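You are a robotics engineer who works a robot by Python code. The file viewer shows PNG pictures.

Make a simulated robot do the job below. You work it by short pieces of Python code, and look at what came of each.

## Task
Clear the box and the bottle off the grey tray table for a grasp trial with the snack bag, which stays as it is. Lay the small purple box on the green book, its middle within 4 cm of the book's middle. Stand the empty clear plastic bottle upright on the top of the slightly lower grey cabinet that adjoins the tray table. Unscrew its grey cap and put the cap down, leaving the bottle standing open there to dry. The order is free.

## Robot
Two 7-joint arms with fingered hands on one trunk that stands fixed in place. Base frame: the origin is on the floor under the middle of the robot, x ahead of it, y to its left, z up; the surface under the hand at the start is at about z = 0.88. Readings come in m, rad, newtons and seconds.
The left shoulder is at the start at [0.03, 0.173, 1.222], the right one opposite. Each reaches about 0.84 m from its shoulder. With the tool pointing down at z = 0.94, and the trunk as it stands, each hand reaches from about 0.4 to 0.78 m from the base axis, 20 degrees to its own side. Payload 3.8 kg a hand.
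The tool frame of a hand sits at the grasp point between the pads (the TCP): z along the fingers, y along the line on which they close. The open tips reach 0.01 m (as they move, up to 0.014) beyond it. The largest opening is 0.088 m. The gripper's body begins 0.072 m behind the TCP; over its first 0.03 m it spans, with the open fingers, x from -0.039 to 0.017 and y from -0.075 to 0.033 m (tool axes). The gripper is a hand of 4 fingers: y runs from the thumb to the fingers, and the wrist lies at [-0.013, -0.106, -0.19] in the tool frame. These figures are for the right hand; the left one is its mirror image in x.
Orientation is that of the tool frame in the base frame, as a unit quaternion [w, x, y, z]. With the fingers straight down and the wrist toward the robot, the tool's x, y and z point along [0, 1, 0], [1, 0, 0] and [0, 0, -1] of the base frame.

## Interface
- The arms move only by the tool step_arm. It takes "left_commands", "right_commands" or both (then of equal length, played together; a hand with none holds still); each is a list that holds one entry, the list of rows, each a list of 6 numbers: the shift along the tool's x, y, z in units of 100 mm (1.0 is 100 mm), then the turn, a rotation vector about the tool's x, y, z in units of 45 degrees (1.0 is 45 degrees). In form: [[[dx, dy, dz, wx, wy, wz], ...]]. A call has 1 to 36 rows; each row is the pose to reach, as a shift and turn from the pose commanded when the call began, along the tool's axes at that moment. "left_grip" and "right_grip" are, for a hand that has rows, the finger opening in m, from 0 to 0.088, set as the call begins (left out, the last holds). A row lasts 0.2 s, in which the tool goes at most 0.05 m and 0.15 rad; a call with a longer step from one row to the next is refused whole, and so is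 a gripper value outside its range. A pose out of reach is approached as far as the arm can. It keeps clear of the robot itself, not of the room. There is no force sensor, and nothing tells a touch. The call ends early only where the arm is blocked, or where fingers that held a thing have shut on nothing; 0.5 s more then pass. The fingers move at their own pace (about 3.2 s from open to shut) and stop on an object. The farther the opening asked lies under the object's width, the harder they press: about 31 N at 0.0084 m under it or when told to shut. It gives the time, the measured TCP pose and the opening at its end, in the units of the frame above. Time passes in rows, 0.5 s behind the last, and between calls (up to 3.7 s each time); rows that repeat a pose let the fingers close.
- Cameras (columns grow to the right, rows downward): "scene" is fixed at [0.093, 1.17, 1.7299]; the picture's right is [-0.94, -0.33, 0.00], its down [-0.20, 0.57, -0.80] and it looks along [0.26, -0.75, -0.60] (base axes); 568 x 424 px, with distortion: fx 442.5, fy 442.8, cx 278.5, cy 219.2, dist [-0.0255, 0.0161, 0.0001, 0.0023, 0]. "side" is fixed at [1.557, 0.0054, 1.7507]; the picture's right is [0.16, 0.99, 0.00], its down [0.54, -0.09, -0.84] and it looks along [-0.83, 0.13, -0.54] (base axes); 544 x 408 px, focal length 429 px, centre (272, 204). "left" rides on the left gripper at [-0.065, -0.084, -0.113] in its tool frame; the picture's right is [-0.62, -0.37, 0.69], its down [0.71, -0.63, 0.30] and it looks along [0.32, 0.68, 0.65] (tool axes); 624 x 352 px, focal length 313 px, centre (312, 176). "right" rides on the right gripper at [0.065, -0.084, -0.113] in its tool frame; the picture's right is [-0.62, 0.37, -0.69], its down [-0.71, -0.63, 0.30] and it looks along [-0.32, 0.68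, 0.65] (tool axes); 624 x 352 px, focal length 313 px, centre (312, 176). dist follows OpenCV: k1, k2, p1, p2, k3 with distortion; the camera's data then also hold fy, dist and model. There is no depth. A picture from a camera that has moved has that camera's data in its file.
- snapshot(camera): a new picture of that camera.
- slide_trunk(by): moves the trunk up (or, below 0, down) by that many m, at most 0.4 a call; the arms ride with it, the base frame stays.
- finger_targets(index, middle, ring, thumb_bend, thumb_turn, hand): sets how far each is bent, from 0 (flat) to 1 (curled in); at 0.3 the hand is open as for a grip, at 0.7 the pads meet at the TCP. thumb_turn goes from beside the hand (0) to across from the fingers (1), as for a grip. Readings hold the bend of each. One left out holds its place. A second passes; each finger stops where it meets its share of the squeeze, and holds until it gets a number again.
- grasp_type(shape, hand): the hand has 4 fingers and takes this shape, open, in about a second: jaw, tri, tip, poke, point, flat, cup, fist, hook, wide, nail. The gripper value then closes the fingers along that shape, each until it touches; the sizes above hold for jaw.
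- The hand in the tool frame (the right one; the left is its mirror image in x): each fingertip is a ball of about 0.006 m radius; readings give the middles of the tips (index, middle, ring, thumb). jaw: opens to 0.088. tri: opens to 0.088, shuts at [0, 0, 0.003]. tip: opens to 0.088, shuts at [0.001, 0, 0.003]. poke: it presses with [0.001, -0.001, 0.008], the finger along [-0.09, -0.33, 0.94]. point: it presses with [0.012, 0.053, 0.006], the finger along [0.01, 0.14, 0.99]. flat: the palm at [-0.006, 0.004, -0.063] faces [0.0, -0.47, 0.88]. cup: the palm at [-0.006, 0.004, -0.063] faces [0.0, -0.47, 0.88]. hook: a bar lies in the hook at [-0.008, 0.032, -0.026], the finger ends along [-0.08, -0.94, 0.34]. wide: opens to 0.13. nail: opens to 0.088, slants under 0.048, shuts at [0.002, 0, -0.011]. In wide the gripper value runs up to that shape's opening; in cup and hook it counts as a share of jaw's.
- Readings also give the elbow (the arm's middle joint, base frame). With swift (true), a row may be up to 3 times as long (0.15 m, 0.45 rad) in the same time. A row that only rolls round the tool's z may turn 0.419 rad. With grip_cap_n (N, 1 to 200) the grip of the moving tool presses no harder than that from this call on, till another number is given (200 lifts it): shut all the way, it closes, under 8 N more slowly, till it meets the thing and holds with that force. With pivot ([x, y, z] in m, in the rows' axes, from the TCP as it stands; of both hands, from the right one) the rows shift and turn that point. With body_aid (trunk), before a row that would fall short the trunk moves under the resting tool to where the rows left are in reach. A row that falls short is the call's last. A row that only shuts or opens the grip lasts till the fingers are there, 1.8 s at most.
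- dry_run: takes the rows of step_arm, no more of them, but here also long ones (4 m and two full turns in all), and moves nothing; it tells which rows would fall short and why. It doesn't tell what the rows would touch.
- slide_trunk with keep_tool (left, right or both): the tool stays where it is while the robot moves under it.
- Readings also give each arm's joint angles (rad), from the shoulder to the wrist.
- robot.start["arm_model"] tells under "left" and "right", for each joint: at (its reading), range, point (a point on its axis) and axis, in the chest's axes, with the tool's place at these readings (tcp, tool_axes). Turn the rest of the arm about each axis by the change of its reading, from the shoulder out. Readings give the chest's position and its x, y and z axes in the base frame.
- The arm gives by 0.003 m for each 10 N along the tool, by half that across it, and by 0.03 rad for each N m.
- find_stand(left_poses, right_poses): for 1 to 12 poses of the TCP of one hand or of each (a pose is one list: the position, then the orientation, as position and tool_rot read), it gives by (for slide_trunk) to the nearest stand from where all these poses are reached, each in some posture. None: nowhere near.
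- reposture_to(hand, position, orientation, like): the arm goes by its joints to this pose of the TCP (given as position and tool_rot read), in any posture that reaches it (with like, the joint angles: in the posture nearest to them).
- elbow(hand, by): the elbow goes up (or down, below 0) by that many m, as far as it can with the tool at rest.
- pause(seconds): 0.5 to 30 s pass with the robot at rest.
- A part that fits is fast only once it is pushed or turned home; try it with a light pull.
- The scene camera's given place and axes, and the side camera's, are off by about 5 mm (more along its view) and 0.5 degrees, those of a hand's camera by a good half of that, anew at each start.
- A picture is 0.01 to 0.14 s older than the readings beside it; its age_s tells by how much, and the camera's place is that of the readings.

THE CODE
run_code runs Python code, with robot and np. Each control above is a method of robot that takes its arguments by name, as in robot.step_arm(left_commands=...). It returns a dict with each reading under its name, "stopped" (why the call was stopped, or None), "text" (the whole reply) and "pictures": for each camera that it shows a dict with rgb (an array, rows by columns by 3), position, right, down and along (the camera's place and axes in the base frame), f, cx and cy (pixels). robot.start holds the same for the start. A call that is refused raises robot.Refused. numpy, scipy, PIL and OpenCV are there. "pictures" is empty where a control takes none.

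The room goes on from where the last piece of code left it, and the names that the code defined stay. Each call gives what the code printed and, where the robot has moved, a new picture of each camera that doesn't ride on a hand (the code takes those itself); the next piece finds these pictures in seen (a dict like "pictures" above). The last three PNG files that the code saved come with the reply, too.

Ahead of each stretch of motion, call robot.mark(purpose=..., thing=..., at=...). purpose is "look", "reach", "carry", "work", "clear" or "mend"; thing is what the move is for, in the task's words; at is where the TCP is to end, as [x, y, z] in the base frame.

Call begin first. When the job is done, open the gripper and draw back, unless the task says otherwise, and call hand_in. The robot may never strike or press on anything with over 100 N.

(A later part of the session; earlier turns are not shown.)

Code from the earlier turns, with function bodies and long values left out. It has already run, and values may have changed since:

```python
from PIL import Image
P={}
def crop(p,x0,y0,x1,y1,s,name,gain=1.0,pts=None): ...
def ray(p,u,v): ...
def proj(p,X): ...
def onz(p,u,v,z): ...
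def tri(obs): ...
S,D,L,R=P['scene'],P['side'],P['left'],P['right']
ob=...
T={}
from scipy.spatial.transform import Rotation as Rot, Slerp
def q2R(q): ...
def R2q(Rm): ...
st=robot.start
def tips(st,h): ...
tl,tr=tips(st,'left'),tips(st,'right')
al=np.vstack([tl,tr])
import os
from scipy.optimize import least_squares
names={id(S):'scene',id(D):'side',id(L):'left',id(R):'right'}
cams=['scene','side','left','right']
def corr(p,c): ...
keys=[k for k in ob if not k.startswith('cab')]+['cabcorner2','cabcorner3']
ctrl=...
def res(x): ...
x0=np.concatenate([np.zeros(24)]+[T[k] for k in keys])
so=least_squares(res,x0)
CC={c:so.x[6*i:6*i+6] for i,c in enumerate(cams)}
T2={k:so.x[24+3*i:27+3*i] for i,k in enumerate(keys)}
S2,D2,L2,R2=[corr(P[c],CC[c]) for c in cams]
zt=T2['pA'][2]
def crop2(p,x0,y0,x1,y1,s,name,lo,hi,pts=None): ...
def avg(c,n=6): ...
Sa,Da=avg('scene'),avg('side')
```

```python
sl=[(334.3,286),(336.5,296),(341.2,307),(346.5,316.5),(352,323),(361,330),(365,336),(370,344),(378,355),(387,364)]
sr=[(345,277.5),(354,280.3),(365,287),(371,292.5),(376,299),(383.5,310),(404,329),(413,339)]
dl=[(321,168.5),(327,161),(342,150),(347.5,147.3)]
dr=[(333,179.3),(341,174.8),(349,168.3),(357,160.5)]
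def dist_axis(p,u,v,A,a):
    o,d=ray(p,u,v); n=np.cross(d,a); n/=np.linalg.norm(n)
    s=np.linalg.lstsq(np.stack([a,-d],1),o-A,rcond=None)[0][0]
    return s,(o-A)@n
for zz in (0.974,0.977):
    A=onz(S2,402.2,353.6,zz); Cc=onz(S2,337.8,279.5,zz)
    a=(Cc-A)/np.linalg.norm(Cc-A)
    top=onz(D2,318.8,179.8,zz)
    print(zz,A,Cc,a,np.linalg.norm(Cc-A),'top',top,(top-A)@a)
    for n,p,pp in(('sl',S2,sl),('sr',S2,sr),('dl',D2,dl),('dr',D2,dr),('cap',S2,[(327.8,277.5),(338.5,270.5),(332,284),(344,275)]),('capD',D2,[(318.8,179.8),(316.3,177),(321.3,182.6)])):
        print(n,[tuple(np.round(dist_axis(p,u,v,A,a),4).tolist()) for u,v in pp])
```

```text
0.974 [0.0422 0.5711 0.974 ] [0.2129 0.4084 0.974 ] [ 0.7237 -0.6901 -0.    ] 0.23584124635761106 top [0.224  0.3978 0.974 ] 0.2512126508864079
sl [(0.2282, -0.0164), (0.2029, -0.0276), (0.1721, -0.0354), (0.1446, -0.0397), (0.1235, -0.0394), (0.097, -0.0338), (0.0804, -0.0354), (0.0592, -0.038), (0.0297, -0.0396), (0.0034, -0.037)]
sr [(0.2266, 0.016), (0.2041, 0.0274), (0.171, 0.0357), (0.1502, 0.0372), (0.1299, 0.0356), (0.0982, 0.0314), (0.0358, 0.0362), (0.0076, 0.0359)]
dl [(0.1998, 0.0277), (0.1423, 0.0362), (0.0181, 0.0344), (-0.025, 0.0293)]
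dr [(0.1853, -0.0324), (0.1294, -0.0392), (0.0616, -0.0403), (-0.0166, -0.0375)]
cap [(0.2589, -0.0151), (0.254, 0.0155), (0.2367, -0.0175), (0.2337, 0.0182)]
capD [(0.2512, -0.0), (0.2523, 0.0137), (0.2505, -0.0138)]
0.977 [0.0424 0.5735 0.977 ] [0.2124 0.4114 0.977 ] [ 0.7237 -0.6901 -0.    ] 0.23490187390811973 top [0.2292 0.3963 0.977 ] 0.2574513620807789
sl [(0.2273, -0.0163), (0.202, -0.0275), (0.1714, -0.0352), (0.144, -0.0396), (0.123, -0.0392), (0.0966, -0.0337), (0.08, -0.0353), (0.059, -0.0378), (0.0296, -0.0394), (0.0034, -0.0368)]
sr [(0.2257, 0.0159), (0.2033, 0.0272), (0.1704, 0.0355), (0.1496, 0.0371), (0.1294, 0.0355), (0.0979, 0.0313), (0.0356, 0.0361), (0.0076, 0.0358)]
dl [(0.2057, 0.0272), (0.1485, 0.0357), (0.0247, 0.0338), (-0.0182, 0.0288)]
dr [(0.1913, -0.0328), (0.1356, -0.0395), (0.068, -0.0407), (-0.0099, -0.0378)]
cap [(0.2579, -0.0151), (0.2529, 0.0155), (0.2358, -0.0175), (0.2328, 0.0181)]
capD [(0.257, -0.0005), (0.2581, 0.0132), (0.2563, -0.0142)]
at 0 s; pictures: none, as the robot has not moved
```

```python
AM=robot.start['arm_model']
def fk(h,q,chest=np.array([0,0,1.222])):
    m=AM[h]; Rm=np.eye(3); t=np.zeros(3); pts=[];axs=[]
    for i in range(7):
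        p=np.array(m['point'][i]);a=np.array(m['axis'][i])
        pts.append(Rm@p+t+chest);axs.append(Rm@a)
        Ri=Rot.from_rotvec(a*(q[i]-m['at'][i])).as_matrix()
        t=t+Rm@(p-Ri@p);Rm=Rm@Ri
    return Rm@np.array(m['tcp'])+t+chest,Rm@np.array(m['tool_axes']).T,np.array(pts),np.array(axs)
def ik(h,q,p,Rm,chest=np.array([0,0,1.222])):
    q=np.array(q,float); rg=np.array(AM[h]['range'])
    for it in range(100):
        pp,RR,pts,axs=fk(h,q,chest)
        e=np.concatenate([p-pp,.3*Rot.from_matrix(Rm@RR.T).as_rotvec()])
        if np.linalg.norm(e)<1e-4:break
        J=np.vstack([np.cross(axs,pp-pts).T,.3*axs.T])
        dq=J.T@np.linalg.solve(J@J.T+1e-4*np.eye(6),e)
        q=np.clip(q+dq*min(1,.2/np.abs(dq).max()),rg[:,0],rg[:,1])
    return q,np.linalg.norm(e)
Rz=lambda d:Rot.from_euler('z',d,degrees=True).as_matrix()
Ry=lambda d:Rot.from_euler('y',d,degrees=True).as_matrix()
Rx=lambda d:Rot.from_euler('x',d,degrees=True).as_matrix()
R0=np.array([[0,1,0],[1,0,0],[0,0,-1.]])
down=lambda yaw:Rz(yaw)@R0
cmd={h:(np.array(st[h+'_position']),R0.copy()) for h in('left','right')}
last=st
from scipy.interpolate import PchipInterpolator
from scipy.ndimage import gaussian_filter1d
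def path(p0,wps,v=.04,w=.12,n=None,sm=.06,ease=2.5):
    W=[p0]+[(np.array(p,float),Rm) for p,Rm in wps]
    d=[max(np.linalg.norm(W[i+1][0]-W[i][0])/v,Rot.from_matrix(W[i+1][1]@W[i][1].T).magnitude()/w,1e-3) for i in range(len(W)-1)]
    s=np.concatenate([[0],np.cumsum(d)]);N=400;u=np.linspace(0,s[-1],N)
    pp=np.stack([np.interp(u,s,[x[0][k] for x in W]) for k in range(3)],1)
    qq=Slerp(s,Rot.from_matrix([x[1] for x in W]))(u).as_quat()
    for i in range(1,N):
        if qq[i]@qq[i-1]<0:qq[i]*=-1
    Y=np.hstack([pp,qq])
    if len(W)>2 and sm>0:
        sig=min(sm*N,.55*N/s[-1])
        Z=np.vstack([2*Y[0]-Y[:0:-1],Y,2*Y[-1]-Y[-2::-1]])
        Y=gaussian_filter1d(Z,sig,axis=0)[N-1:2*N-1]
    if n is None:n=int(np.ceil(s[-1]+ease))
    k=np.arange(n)+.5; vel=np.minimum(1,np.minimum(k,n-k)/ease); f=np.cumsum(vel)/vel.sum()
    out=[]
    for x in f:
        y=np.array([np.interp(x*s[-1],u,Y[:,j]) for j in range(7)])
        out.append((y[:3],Rot.from_quat(y[3:]).as_matrix()))
    return out
def rows(h,ps):
    p0,Rm=cmd[h]
    return [[[float(x) for x in np.concatenate([Rm.T@(p-p0)/.1,Rot.from_matrix(Rm.T@Rr).as_rotvec()/(np.pi/4)])] for p,Rr in ps]]
def show(r,hs=('left','right')):
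    print('t',r['time'],'stopped',r['stopped'],'chest',r.get('chest position'))
    for h in hs:
        print(h,r[h+'_position'],'err',np.array(r[h+'_position'])-cmd[h][0],'rot err deg',np.degrees(Rot.from_matrix(q2R(r[h+'_tool_rot'])@cmd[h][1].T).as_rotvec()).round(2),'open',r[h+'_opening'],'bend',r[h+'_bend'],'\n  q',r[h+'_joint angles'],'elbow',r[h+'_elbow'],'\n  tips',r[h+'_fingertips'])
def go(left=None,right=None,dry=False,**kw):
    global last
    a={}
    if left is not None:a['left_commands']=rows('left',left)
    if right is not None:a['right_commands']=rows('right',right)
    if dry:
        r=robot.dry_run(**a);print(r['text']);return r
    r=robot.step_arm(**a,**kw);last=r
    for h,ps in(('left',left),('right',right)):
        if ps is not None:cmd[h]=ps[-1]
    show(r,[h for h,ps in(('left',left),('right',right)) if ps is not None])
    if r['stopped']:print(r['text'])
    return r
def sim(h,q,ps,every=4,chest=np.array([0,0,1.222])):
    for i,(p,Rm) in enumerate(ps):
        q,e=ik(h,q,p,Rm,chest)
        if i%every==0 or i==len(ps)-1 or e>1e-3:
            pts=fk(h,q,chest)[2];print(i,q.round(2),round(e,4),'elb',pts[3].round(2),'wr',pts[5].round(2))
    return q
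up=np.array([0,0,1.])
boxc=np.mean([T2[k] for k in('ba','bb','bc','bd')],0)
bl=T2['dot1']+T2['dot4']-T2['dot5']-T2['dot8']; byaw=np.degrees(np.arctan2(bl[1],bl[0]))+90
bookc=np.mean([T2[k] for k in('k1','k2','k3','k4')],0)
print(boxc,byaw,bookc)
zz=.9793
A=onz(S2,402.2,353.6,zz); Cc=onz(S2,337.8,279.5,zz); a=(Cc-A)/np.linalg.norm(Cc-A)
nrm=np.cross(up,a); A=A+nrm*.0017; a=(Cc-A)/np.linalg.norm(Cc-A); botyaw=np.degrees(np.arctan2(a[1],a[0]))+90
print(A,a,botyaw)
Rb=down(byaw); pb=np.array([*boxc[:2],.963])-.004*Rb[:,0]
Rk=down(-31); pk=np.array([*bookc[:2],.920])-.004*Rk[:,0]
tilt=20
Rg=down(botyaw)@Ry(tilt); pg=A+a*.103-up*.006
print(Rg)
def side(az): # left hand, bottle upright; az = heading of tool z
    return Rz(az)@np.array([[0,0,1],[0,1,0],[-1,0,0.]])@Ry(tilt)
ps_=np.array([.5,.16,.983])
q=st['left_joint angles']
q=sim('left',q,path(cmd['left'],[(pb+up*.08,Rb),(pb,Rb)]));print()
q=sim('left',q,path((pb,Rb),[(pb+up*.07,Rb),(pk+up*.08,Rk),(pk,Rk)]));print()
q=sim('left',q,path((pk,Rk),[(pk+up*.1,Rk),(pg+up*.1,Rg),(pg,Rg)]));print()
for az in(-40,-70):
    sim('left',q,path((pg,Rg),[(pg+up*.12,Rg),(ps_+up*.12,side(az)),(ps_,side(az))]));print()
pc=np.array([.5,.16,1.129])
q=sim('right',st['right_joint angles'],path(cmd['right'],[(pc,down(-50))]));print()
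q=sim('right',q,[(pc,down(y)) for y in range(-50,171,10)],every=2)
```

```text
[0.4011 0.5882 0.983 ] 52.05190564198164 [ 0.5799 -0.0164  0.8988]
[0.0437 0.5766 0.9793] [ 0.7187 -0.6953  0.    ] 45.94663459558561
[[-0.6754  0.6953 -0.2458]
 [ 0.6534  0.7187  0.2378]
 [ 0.342   0.     -0.9397]]
0 [ 0.44 -0.29 -0.25  2.07  0.17  0.65 -0.9 ] 0.0 elb [-0.03  0.27  1.53] wr [0.21 0.43 1.44]
4 [ 0.52  0.01 -0.29  2.04  0.21  0.26 -0.68] 0.0001 elb [0.06 0.31 1.52] wr [0.25 0.46 1.35]
8 [ 0.38  0.44 -0.55  1.82  0.22  0.03 -0.24] 0.0 elb [0.18 0.34 1.46] wr [0.32 0.5  1.25]
12 [ 0.57  0.67 -0.39  1.73  0.25 -0.14 -0.19] 0.0001 elb [0.21 0.38 1.4 ] wr [0.33 0.51 1.15]

0 [ 0.55  0.65 -0.4   1.74  0.25 -0.13 -0.19] 0.0 elb [0.21 0.37 1.4 ] wr [0.33 0.51 1.16]
4 [ 0.3   0.49 -0.51  1.91  0.24 -0.09 -0.25] 0.0 elb [0.19 0.33 1.45] wr [0.34 0.45 1.22]
8 [ 0.09  0.5  -0.44  2.09  0.2  -0.21 -0.32] 0.0 elb [0.21 0.29 1.46] wr [0.36 0.34 1.21]
12 [-0.13  0.61 -0.35  2.07  0.2  -0.22 -0.38] 0.0 elb [0.24 0.24 1.46] wr [0.4  0.23 1.2 ]
16 [-0.29  0.8  -0.25  1.87  0.17 -0.11 -0.43] 0.0 elb [0.28 0.18 1.43] wr [0.45 0.12 1.2 ]
20 [-0.28  1.07 -0.12  1.58  0.1  -0.04 -0.49] 0.0 elb [0.32 0.14 1.36] wr [0.49 0.05 1.14]
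22 [-0.25  1.14 -0.1   1.54  0.09 -0.08 -0.5 ] 0.0001 elb [0.33 0.14 1.34] wr [0.49 0.05 1.11]

0 [-0.26  1.13 -0.11  1.55  0.09 -0.07 -0.5 ] 0.0001 elb [0.33 0.14 1.35] wr [0.49 0.05 1.12]
4 [-0.44  0.82 -0.29  1.82  0.17 -0.02 -0.42] 0.0 elb [0.27 0.15 1.44] wr [0.45 0.07 1.22]
8 [-0.64  0.58 -0.63  2.31  0.29 -0.24 -0.39] 0.0 elb [0.2  0.16 1.5 ] wr [0.34 0.14 1.23]
11 [-0.77  0.42 -0.93  2.57  0.37 -0.36 -0.47] 0.0085 elb [0.16 0.19 1.52] wr [0.27 0.2  1.24]
12 [-0.82  0.36 -1.07  2.57  0.4  -0.39 -0.54] 0.0502 elb [0.14 0.21 1.53] wr [0.27 0.22 1.25]
13 [-0.93  0.28 -1.27  2.57  0.45 -0.41 -0.64] 0.0858 elb [0.12 0.22 1.53] wr [0.26 0.25 1.27]
14 [-1.16  0.2  -1.6   2.57  0.51 -0.44 -0.78] 0.1132 elb [0.09 0.24 1.53] wr [0.24 0.28 1.28]
15 [-1.41  0.22 -2.    2.57  0.4  -0.41 -0.73] 0.1312 elb [0.07 0.23 1.54] wr [0.22 0.31 1.29]
16 [-1.48  0.25 -2.24  2.57  0.25 -0.4  -0.65] 0.1373 elb [0.06 0.23 1.54] wr [0.2  0.34 1.3 ]
17 [-1.5   0.25 -2.41  2.57  0.12 -0.4  -0.61] 0.1308 elb [0.06 0.23 1.54] wr [0.17 0.36 1.29]
18 [-1.48  0.23 -2.54  2.57  0.03 -0.41 -0.58] 0.1126 elb [0.05 0.24 1.54] wr [0.14 0.38 1.29]
19 [-1.37  0.2  -2.57  2.57 -0.09 -0.42 -0.51] 0.0848 elb [0.06 0.25 1.54] wr [0.12 0.4  1.28]
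20 [-1.27  0.15 -2.57  2.57 -0.13 -0.44 -0.5 ] 0.0546 elb [0.05 0.27 1.53] wr [0.1  0.41 1.27]
21 [-1.2   0.01 -2.51  2.57 -0.02 -0.55 -0.66] 0.0443 elb [0.04 0.31 1.51] wr [0.09 0.41 1.23]
22 [-1.2  -0.21 -2.5   2.57  0.1  -0.72 -0.86] 0.0373 elb [0.02 0.37 1.48] wr [0.09 0.41 1.19]
23 [-1.23 -0.34 -2.53  2.57  0.11 -0.81 -0.93] 0.0268 elb [0.   0.4  1.45] wr [0.08 0.41 1.17]
24 [-1.24 -0.38 -2.54  2.57  0.11 -0.84 -0.95] 0.0223 elb [0.   0.41 1.44] wr [0.08 0.4  1.16]

0 [-1.23 -0.34 -2.53  2.57  0.11 -0.81 -0.93] 0.0267 elb [0.   0.4  1.45] wr [0.08 0.41 1.16]
1 [-1.2  -0.21 -2.5   2.57  0.1  -0.72 -0.86] 0.037 elb [0.01 0.37 1.48] wr [0.09 0.41 1.19]
2 [-1.14  0.   -2.46  2.57 -0.02 -0.55 -0.66] 0.0433 elb [0.04 0.31 1.51] wr [0.09 0.41 1.23]
3 [-1.18  0.19 -2.53  2.57 -0.26 -0.4  -0.35] 0.038 elb [0.06 0.26 1.53] wr [0.09 0.41 1.27]
4 [-1.25  0.28 -2.57  2.57 -0.51 -0.32 -0.02] 0.0399 elb [0.07 0.23 1.54] wr [0.1  0.4  1.29]
5 [-1.32  0.32 -2.57  2.57 -0.69 -0.3   0.28] 0.0507 elb [0.07 0.22 1.54] wr [0.11 0.39 1.3 ]
6 [-1.4   0.33 -2.57  2.57 -0.79 -0.3   0.51] 0.0613 elb [0.06 0.21 1.54] wr [0.13 0.38 1.3 ]
7 [-1.5   0.32 -2.57  2.57 -0.81 -0.3   0.65] 0.0714 elb [0.05 0.21 1.54] wr [0.14 0.37 1.31]
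8 [-1.57  0.3  -2.54  2.57 -0.77 -0.33  0.73] 0.0807 elb [0.05 0.22 1.54] wr [0.16 0.36 1.31]
9 [-1.6   0.27 -2.47  2.57 -0.68 -0.38  0.77] 0.0886 elb [0.05 0.23 1.54] wr [0.18 0.35 1.3 ]
10 [-1.6   0.21 -2.36  2.57 -0.54 -0.44  0.75] 0.0942 elb [0.05 0.24 1.54] wr [0.19 0.34 1.29]
11 [-1.58  0.11 -2.22  2.57 -0.35 -0.52  0.67] 0.0959 elb [0.06 0.27 1.53] wr [0.21 0.33 1.28]
12 [-1.59 -0.07 -2.1   2.57 -0.1  -0.62  0.47] 0.0914 elb [0.06 0.32 1.51] wr [0.23 0.31 1.26]
13 [-1.71 -0.29 -2.1   2.57  0.07 -0.76  0.31] 0.0779 elb [0.08 0.37 1.47] wr [0.24 0.29 1.24]
14 [-1.85 -0.49 -2.14  2.57  0.12 -0.91  0.25] 0.0547 elb [0.11 0.41 1.43] wr [0.26 0.27 1.21]
15 [-1.97 -0.67 -2.17  2.57  0.1  -1.05  0.23] 0.0226 elb [0.14 0.43 1.38] wr [0.26 0.24 1.19]
16 [-2.07 -0.83 -2.2   2.54  0.03 -1.16  0.24] 0.0001 elb [0.17 0.44 1.34] wr [0.27 0.21 1.17]
20 [-2.13 -1.25 -2.46  2.3  -0.35 -1.26  0.25] 0.0 elb [0.22 0.44 1.21] wr [0.29 0.2  1.04]
21 [-2.13 -1.27 -2.47  2.29 -0.37 -1.26  0.25] 0.0 elb [0.22 0.44 1.2 ] wr [0.29 0.2  1.04]

0 [-1.23 -0.34 -2.53  2.57  0.11 -0.82 -0.93] 0.0266 elb [0.   0.4  1.45] wr [0.08 0.41 1.16]
1 [-1.2  -0.22 -2.5   2.57  0.1  -0.72 -0.86] 0.0367 elb [0.01 0.37 1.48] wr [0.09 0.41 1.19]
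2 [-1.14 -0.01 -2.46  2.57 -0.01 -0.56 -0.68] 0.0433 elb [0.04 0.32 1.51] wr [0.09 0.41 1.23]
3 [-1.17  0.18 -2.52  2.57 -0.24 -0.41 -0.38] 0.0374 elb [0.06 0.27 1.53] wr [0.09 0.41 1.27]
4 [-1.24  0.27 -2.57  2.57 -0.54 -0.3  -0.02] 0.031 elb [0.07 0.24 1.54] wr [0.09 0.4  1.29]
5 [-1.3   0.3  -2.57  2.57 -0.87 -0.26  0.38] 0.0286 elb [0.07 0.23 1.54] wr [0.11 0.39 1.3 ]
6 [-1.37  0.31 -2.57  2.57 -1.16 -0.25  0.75] 0.0251 elb [0.06 0.22 1.54] wr [0.12 0.39 1.3 ]
7 [-1.45  0.29 -2.57  2.57 -1.37 -0.26  1.04] 0.0204 elb [0.06 0.23 1.54] wr [0.13 0.38 1.3 ]
8 [-1.53  0.25 -2.56  2.57 -1.48 -0.28  1.22] 0.0146 elb [0.05 0.23 1.54] wr [0.15 0.38 1.29]
9 [-1.58  0.21 -2.53  2.57 -1.5  -0.31  1.32] 0.0078 elb [0.05 0.25 1.54] wr [0.16 0.37 1.29]
12 [-1.69 -0.03 -2.39  2.52 -1.26 -0.36  1.27] 0.0001 elb [0.06 0.31 1.51] wr [0.21 0.35 1.26]
16 [-1.97 -0.53 -2.37  2.35 -0.89 -0.48  0.96] 0.0 elb [0.12 0.42 1.42] wr [0.3  0.32 1.19]
20 [-2.09 -1.01 -2.51  2.12 -0.99 -0.61  0.81] 0.0 elb [0.19 0.45 1.28] wr [0.34 0.3  1.07]
22 [-2.09 -1.09 -2.54  2.06 -1.04 -0.63  0.8 ] 0.0 elb [0.2  0.45 1.25] wr [0.34 0.3  1.04]

0 [-0.53  0.51  0.07  1.52 -0.88  0.9   0.99] 0.0 elb [ 0.19 -0.17  1.5 ] wr [0.42 0.01 1.46]
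4 [-0.76  0.77 -0.05  1.43 -0.95  1.09  1.58] 0.0 elb [ 0.21 -0.08  1.47] wr [0.41 0.12 1.39]
8 [-0.86  1.14 -0.1   1.07 -0.81  1.37  1.93] 0.0 elb [0.23 0.01 1.4 ] wr [0.42 0.23 1.32]
9 [-0.86  1.16 -0.1   1.04 -0.8   1.39  1.94] 0.0 elb [0.23 0.01 1.39] wr [0.42 0.23 1.32]

0 [-0.86  1.16 -0.1   1.04 -0.8   1.39  1.94] 0.0 elb [0.23 0.01 1.39] wr [0.42 0.23 1.32]
2 [-0.84  1.02 -0.07  1.29 -0.93  1.12  1.78] 0.0 elb [ 0.23 -0.02  1.43] wr [0.4  0.2  1.32]
4 [-0.79  0.92 -0.03  1.47 -1.06  0.87  1.6 ] 0.0 elb [ 0.23 -0.05  1.45] wr [0.39 0.17 1.32]
6 [-0.68  0.84  0.04  1.58 -1.14  0.64  1.34] 0.0 elb [ 0.23 -0.08  1.46] wr [0.4  0.13 1.32]
8 [-0.5   0.81  0.19  1.62 -1.1   0.49  0.93] 0.0 elb [ 0.25 -0.12  1.45] wr [0.41 0.1  1.32]
10 [-0.24  0.87  0.49  1.57 -0.97  0.5   0.36] 0.0 elb [ 0.28 -0.16  1.42] wr [0.44 0.07 1.32]
12 [-0.04  1.01  0.78  1.45 -0.84  0.67 -0.2 ] 0.0 elb [ 0.31 -0.19  1.38] wr [0.48 0.06 1.32]
14 [ 0.01  1.17  0.96  1.26 -0.76  0.94 -0.67] 0.0 elb [ 0.33 -0.19  1.33] wr [0.51 0.05 1.32]
16 [-0.05  1.31  1.06  1.   -0.71  1.25 -1.07] 0.0001 elb [ 0.34 -0.15  1.3 ] wr [0.55 0.06 1.32]
18 [-0.22  1.44  1.09  0.58 -0.7   1.62 -1.48] 0.0 elb [ 0.34 -0.09  1.28] wr [0.58 0.09 1.32]
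19 [-0.41  1.53  1.07  0.18 -0.73  1.87 -1.75] 0.0074 elb [ 0.31 -0.02  1.27] wr [0.58 0.1  1.32]
20 [-0.42  1.54  1.07  0.18 -0.75  1.95 -1.89] 0.0208 elb [ 0.31 -0.02  1.27] wr [0.58 0.11 1.32]
21 [-0.44  1.54  1.07  0.18 -0.79  2.01 -2.03] 0.0316 elb [ 0.31 -0.01  1.27] wr [0.57 0.12 1.32]
22 [-0.47  1.55  1.03  0.18 -0.79  2.01 -2.18] 0.0441 elb [ 0.3  -0.01  1.27] wr [0.57 0.13 1.32]
at 0 s; pictures: none, as the robot has not moved
```

```python
pose=lambda p,Rm:[float(x) for x in p]+R2q(Rm)
r=robot.find_stand(left_poses=[pose(pb,Rb),pose(pk,Rk),pose(pg,Rg),pose(pg+up*.08,Rg),pose(ps_,side(-60))],right_poses=[pose(pc,down(-50)),pose(pc,down(120)),pose([.44,.03,.89],down(30))]);print(r['text'])
for dz in(.2,):
    ch=np.array([0,0,1.222+dz]);print('dz',dz)
    q=st['left_joint angles']
    for z in np.linspace(0,dz,10): q,e=ik('left',q,*cmd['left'],np.array([0,0,1.222+z]))
    q=sim('left',q,path(cmd['left'],[(pb+up*.08,Rb),(pb,Rb)]),chest=ch);print()
    q=sim('left',q,path((pb,Rb),[(pb+up*.06,Rb),(pk+up*.08,Rk),(pk,Rk)]),chest=ch);print()
    q=sim('left',q,path((pk,Rk),[(pk+up*.08,Rk),([.38,.34,1.06],down(15)@Ry(10)),(pg+up*.085,Rg),(pg,Rg)]),chest=ch);print()
    for az in(-45,-70):
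        sim('left',q,path((pg,Rg),[(pg+up*.08,Rg),(ps_+up*.12,side(az)),(ps_,side(az))]),chest=ch);print()
    q=sim('right',st['right_joint angles'],path((cmd['right'][0]+up*dz,R0),[(pc,down(-50))]),chest=ch);print()
    q=sim('right',q,[(pc,down(y)) for y in range(-50,141,10)],every=2,chest=ch)
    q=sim('right',q,path((pc,down(100)),[([.44,.03,1.1],down(30)),([.44,.03,.89],down(30))]),chest=ch)
```

```text
by: None
dz 0.2
0 [ 0.21  0.21 -0.78  2.32  1.62  0.46 -2.49] 0.0 elb [0.11 0.32 1.7 ] wr [0.21 0.43 1.44]
4 [ 0.33  0.64 -0.74  2.1   2.24  0.57 -2.59] 0.0 elb [0.22 0.34 1.62] wr [0.25 0.46 1.35]
8 [ 0.44  1.03 -0.69  1.66  2.65  0.4  -2.39] 0.0 elb [0.28 0.36 1.51] wr [0.32 0.5  1.25]
12 [ 0.53  1.32 -0.68  1.37  2.78  0.37 -2.34] 0.0 elb [0.29 0.36 1.41] wr [0.33 0.51 1.15]

0 [ 0.52  1.3  -0.68  1.4   2.78  0.37 -2.34] 0.0 elb [0.29 0.36 1.42] wr [0.33 0.51 1.16]
4 [ 0.29  1.17 -0.73  1.71  2.77  0.51 -2.44] 0.0 elb [0.32 0.31 1.48] wr [0.34 0.44 1.21]
8 [ 0.    1.25 -0.71  1.85  2.82  0.64 -2.59] 0.0 elb [0.34 0.22 1.48] wr [0.37 0.33 1.2 ]
12 [-0.23  1.34 -0.63  1.79  2.81  0.61 -2.68] 0.0 elb [0.35 0.14 1.48] wr [0.41 0.21 1.2 ]
16 [-0.34  1.44 -0.48  1.52  2.64  0.41 -2.7 ] 0.0001 elb [0.34 0.09 1.46] wr [0.47 0.1  1.19]
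20 [-0.22  1.7  -0.32  1.07  2.43  0.23 -2.69] 0.0 elb [0.34 0.09 1.37] wr [0.49 0.05 1.12]
21 [-0.21  1.73 -0.31  1.04  2.42  0.22 -2.69] 0.0 elb [0.34 0.09 1.36] wr [0.49 0.05 1.11]

0 [-0.22  1.7  -0.32  1.07  2.43  0.23 -2.69] 0.0001 elb [0.34 0.09 1.37] wr [0.49 0.05 1.12]
4 [-0.41  1.43 -0.52  1.6   2.68  0.44 -2.72] 0.0 elb [0.33 0.07 1.48] wr [0.45 0.09 1.2 ]
8 [-0.47  1.38 -0.76  2.02  2.86  0.72 -2.65] 0.0001 elb [0.33 0.07 1.5 ] wr [0.37 0.18 1.22]
12 [-0.39  1.42 -1.    2.24  2.86  0.92 -2.46] 0.0001 elb [0.34 0.1  1.48] wr [0.29 0.27 1.25]
14 [-0.34  1.54 -1.11  2.33  2.86  1.05 -2.31] 0.0014 elb [0.34 0.1  1.44] wr [0.25 0.31 1.25]
15 [-0.33  1.67 -1.18  2.38  2.86  1.14 -2.18] 0.0046 elb [0.34 0.09 1.4 ] wr [0.22 0.32 1.25]
16 [-0.29  1.8  -1.24  2.42  2.86  1.22 -2.06] 0.011 elb [0.34 0.09 1.36] wr [0.2  0.33 1.25]
17 [-0.22  1.87 -1.27  2.44  2.86  1.28 -2.01] 0.0201 elb [0.34 0.11 1.33] wr [0.17 0.34 1.25]
18 [-0.1   1.84 -1.27  2.45  2.86  1.31 -2.07] 0.0284 elb [0.34 0.14 1.33] wr [0.15 0.35 1.25]
19 [ 0.05  1.73 -1.24  2.45  2.86  1.32 -2.21] 0.0328 elb [0.34 0.2  1.35] wr [0.12 0.37 1.24]
20 [ 0.21  1.58 -1.18  2.43  2.86  1.31 -2.38] 0.034 elb [0.34 0.26 1.37] wr [0.1  0.38 1.24]
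21 [ 0.37  1.44 -1.06  2.38  2.86  1.28 -2.6 ] 0.0456 elb [0.32 0.32 1.4 ] wr [0.08 0.39 1.22]
22 [ 0.65  1.24 -0.76  2.29  2.86  1.23 -3.  ] 0.0669 elb [0.26 0.4  1.43] wr [0.08 0.39 1.19]
23 [ 0.68  1.3  -0.73  2.23  2.86  1.23 -3.  ] 0.078 elb [0.26 0.4  1.4 ] wr [0.08 0.39 1.17]
24 [ 0.69  1.32 -0.71  2.21  2.86  1.23 -3.  ] 0.0814 elb [0.26 0.4  1.4 ] wr [0.08 0.39 1.16]

0 [ 0.68  1.3  -0.73  2.23  2.86  1.23 -3.  ] 0.0781 elb [0.26 0.4  1.4 ] wr [0.08 0.39 1.17]
1 [ 0.65  1.24 -0.76  2.29  2.86  1.23 -3.  ] 0.067 elb [0.26 0.4  1.43] wr [0.08 0.39 1.19]
2 [ 0.52  1.23 -0.9   2.37  2.86  1.24 -2.87] 0.0441 elb [0.29 0.37 1.44] wr [0.08 0.39 1.22]
3 [ 0.42  1.23 -0.97  2.43  2.86  1.25 -2.73] 0.0184 elb [0.3  0.35 1.45] wr [0.09 0.38 1.24]
4 [ 0.39  1.17 -0.93  2.46  2.86  1.25 -2.68] 0.0 elb [0.3  0.34 1.47] wr [0.1  0.37 1.25]
8 [ 0.32  1.04 -0.7   2.49  2.74  1.29 -2.47] 0.0 elb [0.3  0.33 1.51] wr [0.16 0.33 1.25]
12 [ 0.32  1.09 -0.4   2.37  2.75  1.4  -2.26] 0.0 elb [0.31 0.32 1.5 ] wr [0.22 0.28 1.21]
16 [ 0.33  1.31 -0.14  2.04  2.76  1.51 -2.11] 0.0 elb [0.33 0.29 1.43] wr [0.29 0.22 1.14]
20 [ 0.4   1.63 -0.16  1.66  2.72  1.47 -2.06] 0.0 elb [0.32 0.28 1.33] wr [0.3  0.21 1.04]

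0 [ 0.68  1.3  -0.72  2.23  2.86  1.23 -3.  ] 0.0782 elb [0.26 0.4  1.4 ] wr [0.08 0.39 1.17]
1 [ 0.65  1.24 -0.76  2.29  2.86  1.23 -3.  ] 0.0675 elb [0.26 0.4  1.42] wr [0.08 0.39 1.19]
2 [ 0.53  1.23 -0.89  2.37  2.86  1.23 -2.88] 0.0442 elb [0.29 0.37 1.44] wr [0.08 0.39 1.22]
3 [ 0.43  1.22 -0.97  2.42  2.86  1.23 -2.76] 0.0117 elb [0.3  0.35 1.46] wr [0.09 0.39 1.24]
4 [ 0.4   1.16 -0.95  2.44  2.8   1.21 -2.72] 0.0 elb [0.3  0.35 1.48] wr [0.1  0.38 1.25]
8 [ 0.33  0.99 -0.79  2.43  2.5   1.13 -2.5 ] 0.0 elb [0.29 0.34 1.53] wr [0.16 0.37 1.26]
12 [ 0.35  1.   -0.53  2.27  2.31  1.16 -2.22] 0.0 elb [0.29 0.33 1.52] wr [0.23 0.35 1.23]
16 [ 0.38  1.18 -0.28  1.94  2.2   1.25 -1.97] 0.0 elb [0.32 0.32 1.47] wr [0.32 0.31 1.17]
20 [ 0.47  1.55 -0.24  1.5   2.17  1.27 -1.89] 0.0 elb [0.31 0.31 1.34] wr [0.34 0.3  1.04]
21 [ 0.48  1.58 -0.24  1.46  2.16  1.27 -1.88] 0.0 elb [0.31 0.31 1.33] wr [0.34 0.3  1.04]

0 [-0.53  0.51  0.07  1.53 -0.88  0.89  0.99] 0.0 elb [ 0.19 -0.17  1.7 ] wr [0.42 0.01 1.66]
4 [-0.72  0.8  -0.1   1.6  -1.06  0.87  1.66] 0.0 elb [ 0.22 -0.09  1.67] wr [0.41 0.1  1.53]
8 [-0.8   1.26 -0.15  1.31 -0.96  0.99  2.08] 0.0 elb [0.25 0.01 1.56] wr [0.42 0.19 1.38]
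11 [-0.79  1.51 -0.13  1.03 -0.87  1.12  2.17] 0.0 elb [0.26 0.04 1.49] wr [0.42 0.23 1.32]

0 [-0.79  1.51 -0.13  1.03 -0.87  1.12  2.17] 0.0 elb [0.26 0.04 1.49] wr [0.42 0.23 1.32]
2 [-0.81  1.4  -0.17  1.29 -1.06  0.83  2.09] 0.0 elb [0.26 0.04 1.52] wr [0.4  0.2  1.32]
4 [-0.83  1.32 -0.24  1.47 -1.29  0.54  2.04] 0.0 elb [0.25 0.03 1.54] wr [0.39 0.17 1.32]
6 [-0.87  1.29 -0.37  1.58 -1.69  0.23  2.19] 0.0001 elb [0.25 0.03 1.56] wr [0.4  0.13 1.32]
8 [-0.64  1.22 -0.16  1.61 -2.34  0.21  2.3 ] 0.0 elb [ 0.29 -0.03  1.56] wr [0.41 0.1  1.32]
10 [-0.43  1.2   0.01  1.57 -2.66  0.06  2.15] 0.0 elb [ 0.31 -0.08  1.55] wr [0.44 0.07 1.32]
12 [-0.29  1.24  0.14  1.45 -2.86 -0.19  1.93] 0.0001 elb [ 0.33 -0.11  1.52] wr [0.48 0.06 1.32]
14 [-0.26  1.31  0.15  1.25 -2.86 -0.51  1.63] 0.0001 elb [ 0.34 -0.11  1.5 ] wr [0.51 0.05 1.32]
16 [-0.3   1.41  0.1   0.99 -2.86 -0.88  1.39] 0.0001 elb [ 0.34 -0.09  1.47] wr [0.55 0.06 1.32]
18 [-0.36  1.61  0.02  0.56 -2.86 -1.31  1.19] 0.0001 elb [ 0.33 -0.05  1.42] wr [0.58 0.09 1.32]
19 [-0.38  1.8  -0.02  0.16 -2.86 -1.6   1.11] 0.008 elb [ 0.31 -0.03  1.36] wr [0.58 0.1  1.32]
0 [-0.35  2.06  0.01  0.03 -2.82 -2.01  1.95] 0.3387 elb [ 0.28 -0.02  1.28] wr [0.54 0.11 1.2 ]
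1 [-0.35  2.06  0.01  0.03 -2.83 -2.01  2.04] 0.3504 elb [ 0.28 -0.02  1.28] wr [0.54 0.11 1.2 ]
2 [-0.34  2.06 -0.    0.03 -2.85 -2.01  2.19] 0.3694 elb [ 0.28 -0.03  1.28] wr [0.54 0.1  1.2 ]
3 [-0.31  2.06 -0.03  0.03 -2.86 -2.01  2.35] 0.3895 elb [ 0.29 -0.04  1.28] wr [0.55 0.08 1.2 ]
4 [-0.24  2.06 -0.08  0.03 -2.86 -2.01  2.53] 0.4143 elb [ 0.29 -0.05  1.27] wr [0.56 0.05 1.18]
5 [-0.14  2.06 -0.13  0.03 -2.86 -2.01  2.71] 0.4466 elb [ 0.3  -0.08  1.26] wr [0.57 0.   1.17]
6 [-0.01  2.06 -0.19  0.03 -2.86 -2.01  2.89] 0.4933 elb [ 0.3  -0.12  1.25] wr [ 0.57 -0.07  1.14]
7 [ 0.14  2.06 -0.2   0.03 -2.86 -2.01  3.  ] 0.5357 elb [ 0.29 -0.15  1.24] wr [ 0.57 -0.15  1.11]
8 [ 0.12  2.06 -0.16  0.03 -2.86 -2.01  3.  ] 0.518 elb [ 0.3  -0.15  1.24] wr [ 0.57 -0.13  1.12]
9 [ 0.15  2.06 -0.14  0.03 -2.86 -2.01  3.  ] 0.5154 elb [ 0.29 -0.15  1.24] wr [ 0.57 -0.15  1.11]
10 [ 0.15  2.06 -0.12  0.03 -2.86 -2.01  3.  ] 0.5089 elb [ 0.29 -0.15  1.24] wr [ 0.57 -0.15  1.11]
11 [ 0.21  2.06 -0.13  0.03 -2.86 -2.01  3.  ] 0.5149 elb [ 0.29 -0.17  1.23] wr [ 0.56 -0.18  1.1 ]
12 [ 0.28  2.06 -0.15  0.03 -2.86 -2.01  3.  ] 0.5283 elb [ 0.29 -0.19  1.22] wr [ 0.55 -0.21  1.09]
13 [ 0.34  2.06 -0.18  0.03 -2.86 -2.01  3.  ] 0.5431 elb [ 0.28 -0.2   1.22] wr [ 0.54 -0.24  1.08]
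14 [ 0.4   2.06 -0.2   0.03 -2.86 -2.01  3.  ] 0.5599 elb [ 0.27 -0.22  1.21] wr [ 0.53 -0.27  1.07]
15 [ 0.45  2.06 -0.22  0.03 -2.86 -2.01  3.  ] 0.5769 elb [ 0.27 -0.23  1.21] wr [ 0.52 -0.3   1.06]
16 [ 0.46  2.06 -0.24  0.03 -2.86 -2.01  3.  ] 0.5841 elb [ 0.27 -0.23  1.21] wr [ 0.51 -0.3   1.06]
17 [ 0.46  2.06 -0.24  0.03 -2.86 -2.01  3.  ] 0.5856 elb [ 0.27 -0.23  1.21] wr [ 0.52 -0.3   1.06]
at 0 s; pictures: scene, side
```

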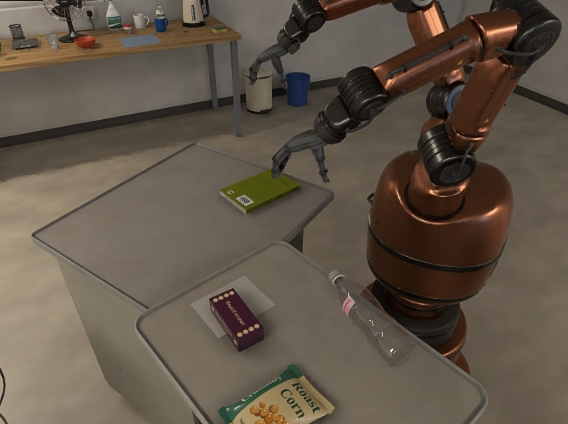

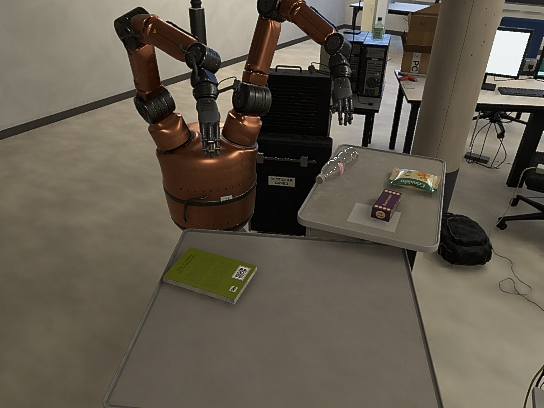

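```python
for n,p in dict(box=pose(pb,Rb),book=pose(pk,Rk),g=pose(pg,Rg),gup=pose(pg+up*.08,Rg),g0=pose(pg,down(botyaw)),g0up=pose(pg+up*.08,down(botyaw)),s=pose(ps_,side(-60))).items():
    print(n,robot.find_stand(left_poses=[p])['text'])
for p in [pose(pc,down(-50)),pose(pc,down(120)),pose(pc,down(90)),pose([.44,.03,.89],down(30))]:
    print(robot.find_stand(right_poses=[p])['text'])
print(robot.find_stand(left_poses=[pose(pb,Rb),pose(pk,Rk),pose(pg,Rg),pose(pg+up*.08,Rg),pose(ps_,side(-60))])['text'])
r=go(left=path(cmd['left'],[(pb+up*.08,Rb),(pb,Rb)])+path((pb,Rb),[(pb+up*.06,Rb),(pk+up*.08,Rk),(pk,Rk)]),dry=True)
print(r.keys())
```

```text
box by: 0.0
book by: 0.0
g by: 0.1
gup by: -0.1
g0 by: 0.0
g0up by: 0.0
s by: 0.0
by: 0.1
by: 0.1
by: 0.1
by: 0.0
by: 0.2
every row is in reach
left fingertips at the last pose, as now bent (base frame): [[0.617, -0.05, 0.918], [0.625, -0.038, 0.917], [0.632, -0.026, 0.92], [0.535, 0.006, 0.919]]
dict_keys(['stopped', 'text', 'every row is in reach', 'left fingertips at the last pose, as now bent (base frame)', 'pictures'])
at 0 s; pictures: scene, side
```

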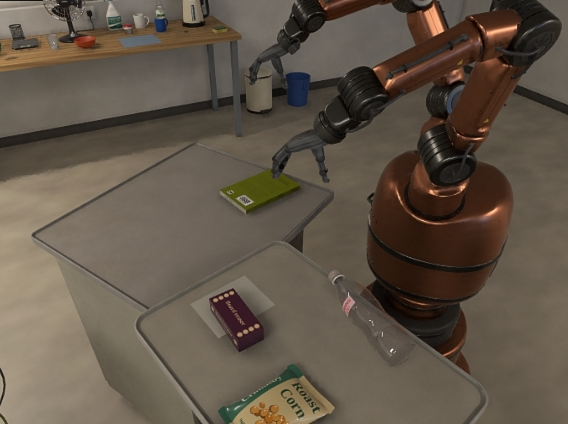

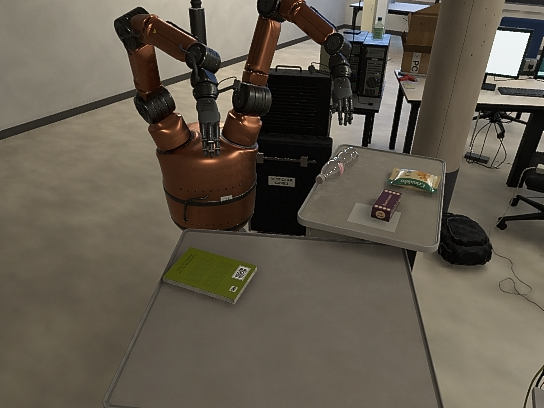

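```python
r=go(right=[(pc+up*.06,down(-40)),(pc,down(-40))]+[(pc,down(y)) for y in range(-20,141,20)],dry=True);print()
for tl_ in(0,10,20):
    tilt=tl_; Rg=down(botyaw)@Ry(tilt)
    print('tilt',tilt)
    r=go(left=[(pb,Rb),(pk,Rk),(pk+up*.08,Rk),(np.array([.4,.4,1.06]),down(15)),(pg+up*.07,Rg),(pg,Rg),(pg+up*.05,Rg),(np.array([.4,.38,1.08]),Slerp([0,1],Rot.from_matrix([Rg,side(-60)]))(.5).as_matrix()),(ps_+up*.1,side(-60)),(ps_,side(-60))],dry=True);print()
for q4 in (2.2,2.3,2.4,2.5,2.565):
    q=np.array(st['left_joint angles']);q[3]=q4;pts=fk('left',q)[2];print(q4,np.linalg.norm(pts[5]-pts[1]))
```

```text
right hand would fall short: row 11 (row 11: the arm is stretched; short by 0.001 m and 0.052 rad; the last pose is in reach with the trunk moved by 0.05 m; with body_aid the robot looks for a place from which the rows are in reach)
right fingertips at the last pose, as now bent (base frame): [[0.46, 0.187, 1.128], [0.468, 0.199, 1.127], [0.477, 0.21, 1.13], [0.539, 0.128, 1.129]]

tilt 0
every row is in reach
left fingertips at the last pose, as now bent (base frame): [[0.543, 0.182, 0.988], [0.545, 0.182, 0.974], [0.543, 0.185, 0.96], [0.457, 0.134, 0.983]]

tilt 10
left hand would fall short: row 5, 7 (row 5: joint 4 at its end (1 is at the shoulder); short by 0.064 m and 0.122 rad; another posture of the arm reaches the last pose; with body_aid the robot looks for a place from which the rows are in reach)
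left fingertips at the last pose, as now bent (base frame): [[0.544, 0.182, 0.988], [0.544, 0.183, 0.974], [0.541, 0.188, 0.961], [0.457, 0.134, 0.983]]

tilt 20
left hand would fall short: row 5, 6, 7, 8 (row 5: joint 4 at its end (1 is at the shoulder); short by 0.114 m and 0.227 rad; another posture of the arm reaches the last pose; with body_aid the robot looks for a place from which the rows are in reach)
left fingertips at the last pose, as now bent (base frame): [[0.544, 0.181, 0.987], [0.543, 0.185, 0.974], [0.539, 0.191, 0.962], [0.457, 0.134, 0.983]]

2.2 0.34523518332854036
2.3 0.31888921303066353
2.4 0.29176447482148976
2.5 0.26393438520769685
2.565 0.2455032998155656
at 0 s; pictures: scene, side
```

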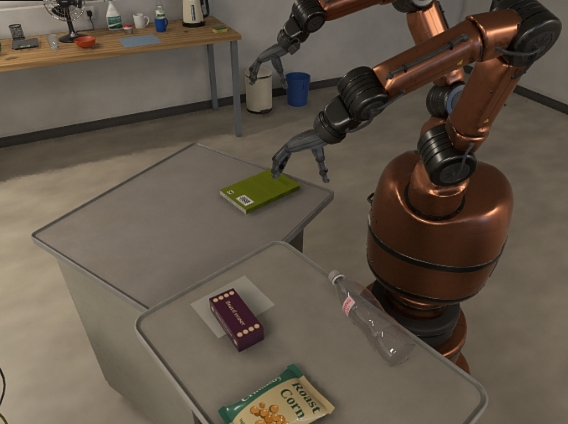

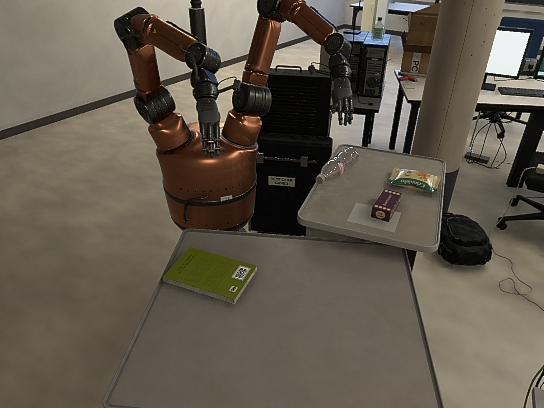

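```python
def snap(c): return corr(robot.snapshot(camera=c)['pictures'][c],CC[c])
def big(p,name,g=1.3,pts=None): crop(p,0,0,p['rgb'].shape[1],p['rgb'].shape[0],2,name,g,pts)
pl=path(cmd['left'],[(pb+up*.075,Rb),(pb,Rb)],v=.033,ease=3)
wait=(np.array([.48,-.14,1.27]),down(-30))
pr=path(cmd['right'],[wait],n=len(pl))
print([p.round(3) for p,_ in pl[-6:]])
robot.mark(purpose='reach',thing='small purple box',at=pb.tolist())
r=go(left=pl,right=pr)
l=snap('left');big(l,'a.png',1.3,proj(l,[T2[k] for k in('ba','bb','bc','bd','dot1','dot4','pA','pB','pD')]))
```

```text
[array([0.391, 0.562, 1.068]), array([0.4  , 0.579, 1.042]), array([0.404, 0.585, 1.012]), array([0.404, 0.586, 0.985]), array([0.404, 0.586, 0.968]), array([0.404, 0.586, 0.963])]
t 3.3 stopped None chest [0.0003, 0.0001, 1.2219]
left [0.4058, 0.5855, 0.9633] err [ 0.0016 -0.0003  0.0003] rot err deg [0.   0.   0.03] open 0.0878 bend [0.3, 0.3, 0.3, 0.3, 0.97] 
  q [0.581, 0.665, -0.367, 1.737, 0.295, -0.147, -0.244] elbow [0.2072, 0.3772, 1.3944] 
  tips [[-0.0051, 0.0486, 0.0019], [0.0094, 0.05, 0.0024], [0.0228, 0.0502, 0.0001], [-0.0002, -0.0497, 0.0013]]
right [0.4809, -0.1404, 1.27] err [ 0.0009 -0.0004  0.    ] rot err deg [-0.16  0.04  0.1 ] open 0.0875 bend [0.3, 0.3, 0.3, 0.3, 0.97] 
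  q [-0.499, 0.22, -0.105, 1.843, -0.988, 0.993, 1.353] elbow [0.1253, -0.2354, 1.5278] 
  tips [[0.0045, 0.0494, 0.0017], [-0.0086, 0.0503, 0.002], [-0.0223, 0.05, 0.0], [-0.0003, -0.0496, 0.0006]]
at 3 s; pictures: scene, side, a.png
```

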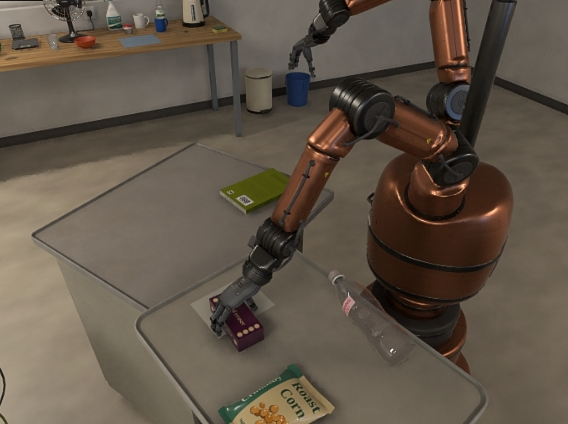

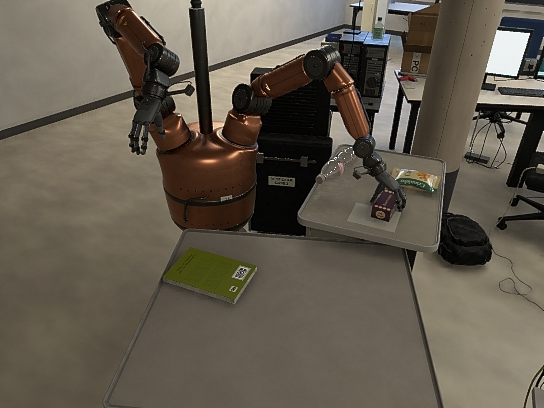

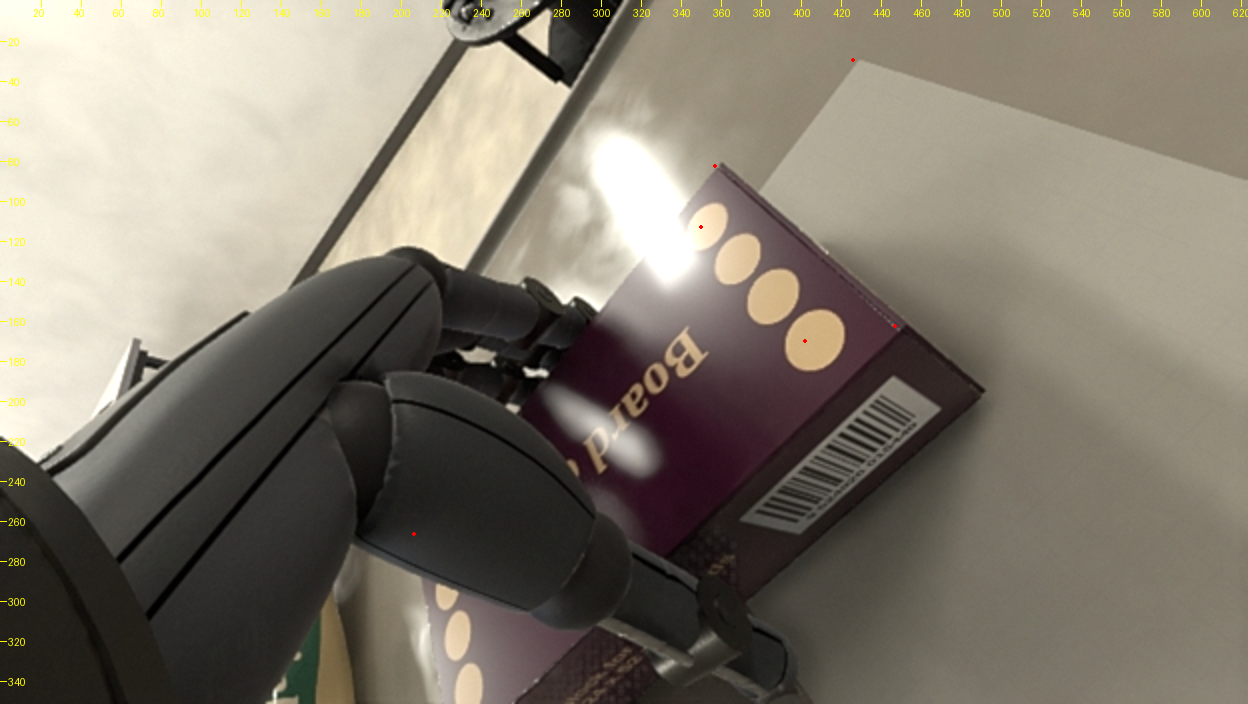

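```python
r=go(left=[cmd['left']],left_grip=0.04,grip_cap_n=14)
print(r['text'])
l=snap('left');big(l,'a.png',1.3,proj(l,[T2[k] for k in('ba','bb','bc','bd','dot1','dot4','pA','pB','pD')]))
```

```text
t 4.5 stopped None chest [0.0003, 0.0002, 1.2219]
left [0.4057, 0.5856, 0.9633] err [ 0.0015 -0.0002  0.0003] rot err deg [0.   0.   0.03] open 0.056 bend [0.44, 0.44, 0.44, 0.45, 0.99] 
  q [0.581, 0.665, -0.365, 1.737, 0.295, -0.147, -0.246] elbow [0.2072, 0.3772, 1.3944] 
  tips [[-0.0043, 0.0345, 0.0032], [0.009, 0.0349, 0.0038], [0.024, 0.0345, 0.0002], [-0.0015, -0.0359, 0.003]]
time: 4.5
left_position: [0.4057, 0.5856, 0.9633]
left_tool_rot: [0.0, 0.325, 0.946, 0.0]
left_opening: 0.056
left_shape: jaw
left_bend: [0.44, 0.44, 0.44, 0.45, 0.99]
left_fingertips: [[-0.0043, 0.0345, 0.0032], [0.009, 0.0349, 0.0038], [0.024, 0.0345, 0.0002], [-0.0015, -0.0359, 0.003]]
left_joint angles: [0.581, 0.665, -0.365, 1.737, 0.295, -0.147, -0.246]
left_elbow: [0.2072, 0.3772, 1.3944]
right_position: [0.4812, -0.14, 1.2697]
right_tool_rot: [0.001, 0.866, 0.501, -0.001]
right_opening: 0.0875
right_shape: jaw
right_bend: [0.3, 0.3, 0.3, 0.3, 0.97]
right_fingertips: [[0.0045, 0.0494, 0.0017], [-0.0086, 0.0503, 0.002], [-0.0223, 0.05, 0.0], [-0.0003, -0.0496, 0.0006]]
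right_joint angles: [-0.499, 0.22, -0.105, 1.843, -0.99, 0.993, 1.353]
right_elbow: [0.1253, -0.2354, 1.5278]
left joints allow a turn about the tool's z of: [1.92, -2.094]
trunk travel left (down, up): [-0.229, 0.361]
chest position: [0.0003, 0.0002, 1.2219]
chest axes: [[1.0, 0.0, -0.0003], [0.0, 1.0, -0.0002], [0.0003, 0.0002, 1.0]]
at 5 s; pictures: scene, side, a.png
```

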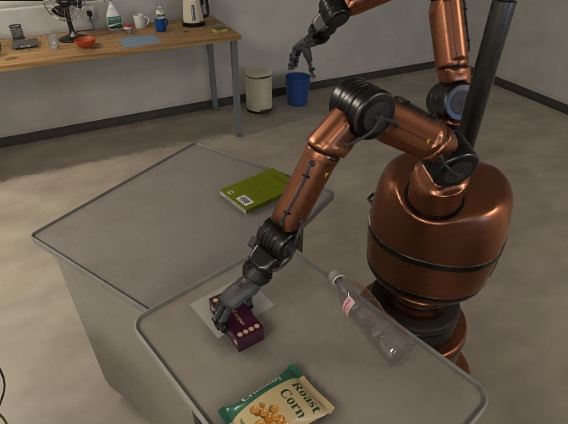

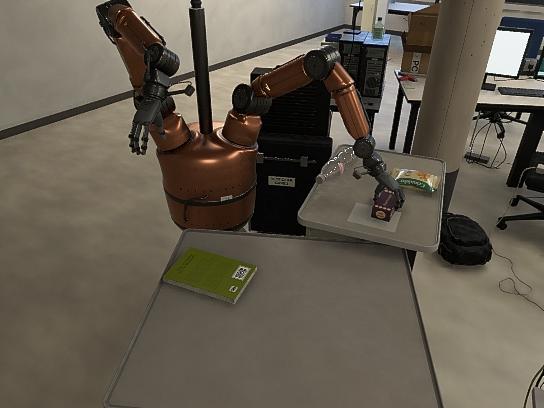

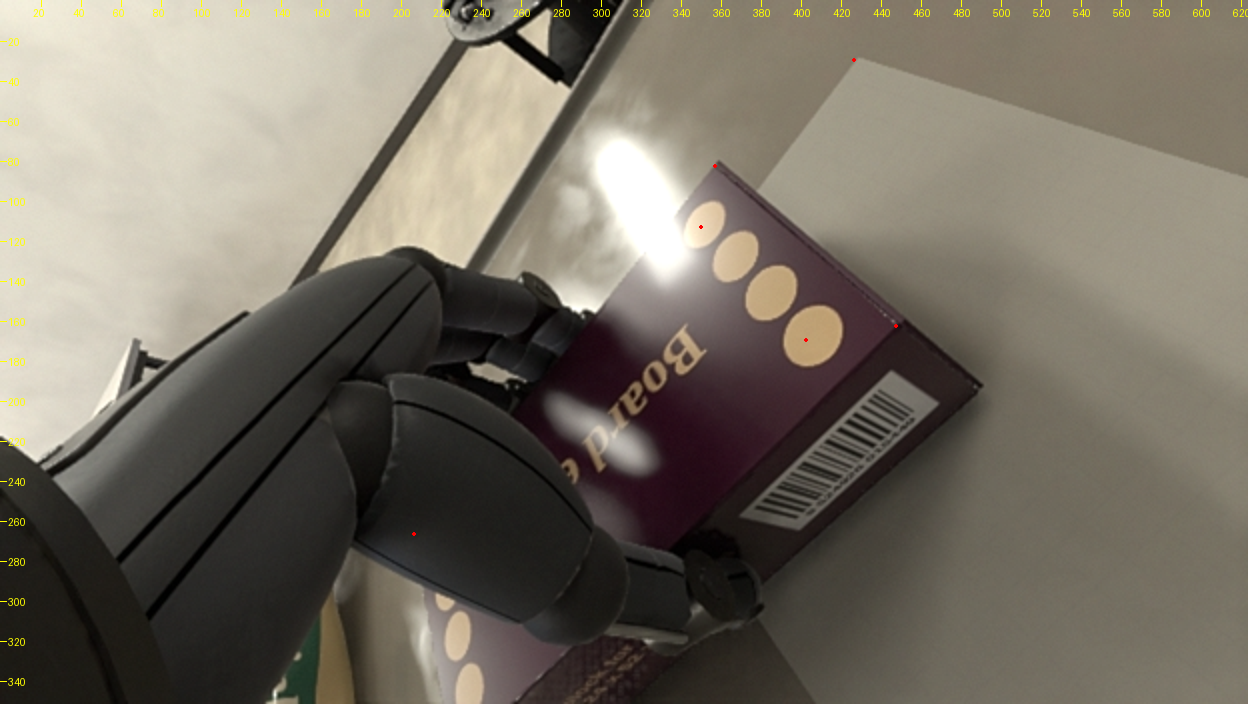

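```python
pl=path(cmd['left'],[(pb+up*.06,Rb),(np.array([.54,.2,1.02]),down(0)),(pk+up*.05,Rk),(pk+up*.0005,Rk)],v=.035,ease=4)
print(len(pl),[p.round(3) for p,_ in pl[:4]+pl[-5:]])
robot.mark(purpose='carry',thing='small purple box',at=pk.tolist())
r=go(left=pl)
l=snap('left');big(l,'a.png',1.3,proj(l,[T2[k] for k in('k1','k2','k3','k4')]))
d=snap('side');crop(d,150,220,270,315,8,'b.png',1.4)
s=snap('scene');crop(s,205,140,325,230,8,'c.png',1.4)
```

```text
26 [array([0.404, 0.586, 0.967]), array([0.404, 0.586, 0.98 ]), array([0.405, 0.585, 1.   ]), array([0.408, 0.574, 1.019]), array([ 0.575, -0.   ,  0.973]), array([ 0.577, -0.017,  0.956]), array([ 0.578, -0.019,  0.937]), array([ 0.578, -0.02 ,  0.925]), array([ 0.578, -0.02 ,  0.921])]
t 10.1 stopped None chest [0.0004, 0.0, 1.2219]
left [0.5777, -0.0197, 0.9214] err [-0.0001  0.0001  0.0009] rot err deg [0.1  0.06 0.18] open 0.056 bend [0.44, 0.44, 0.44, 0.45, 0.99] 
  q [-0.253, 1.141, -0.11, 1.546, 0.082, -0.075, -0.485] elbow [0.3276, 0.1389, 1.344] 
  tips [[-0.0043, 0.0345, 0.0032], [0.009, 0.0349, 0.0038], [0.024, 0.0345, 0.0002], [-0.0001, -0.0356, 0.0036]]
at 10 s; pictures: scene, side, a.png, b.png, c.png
```

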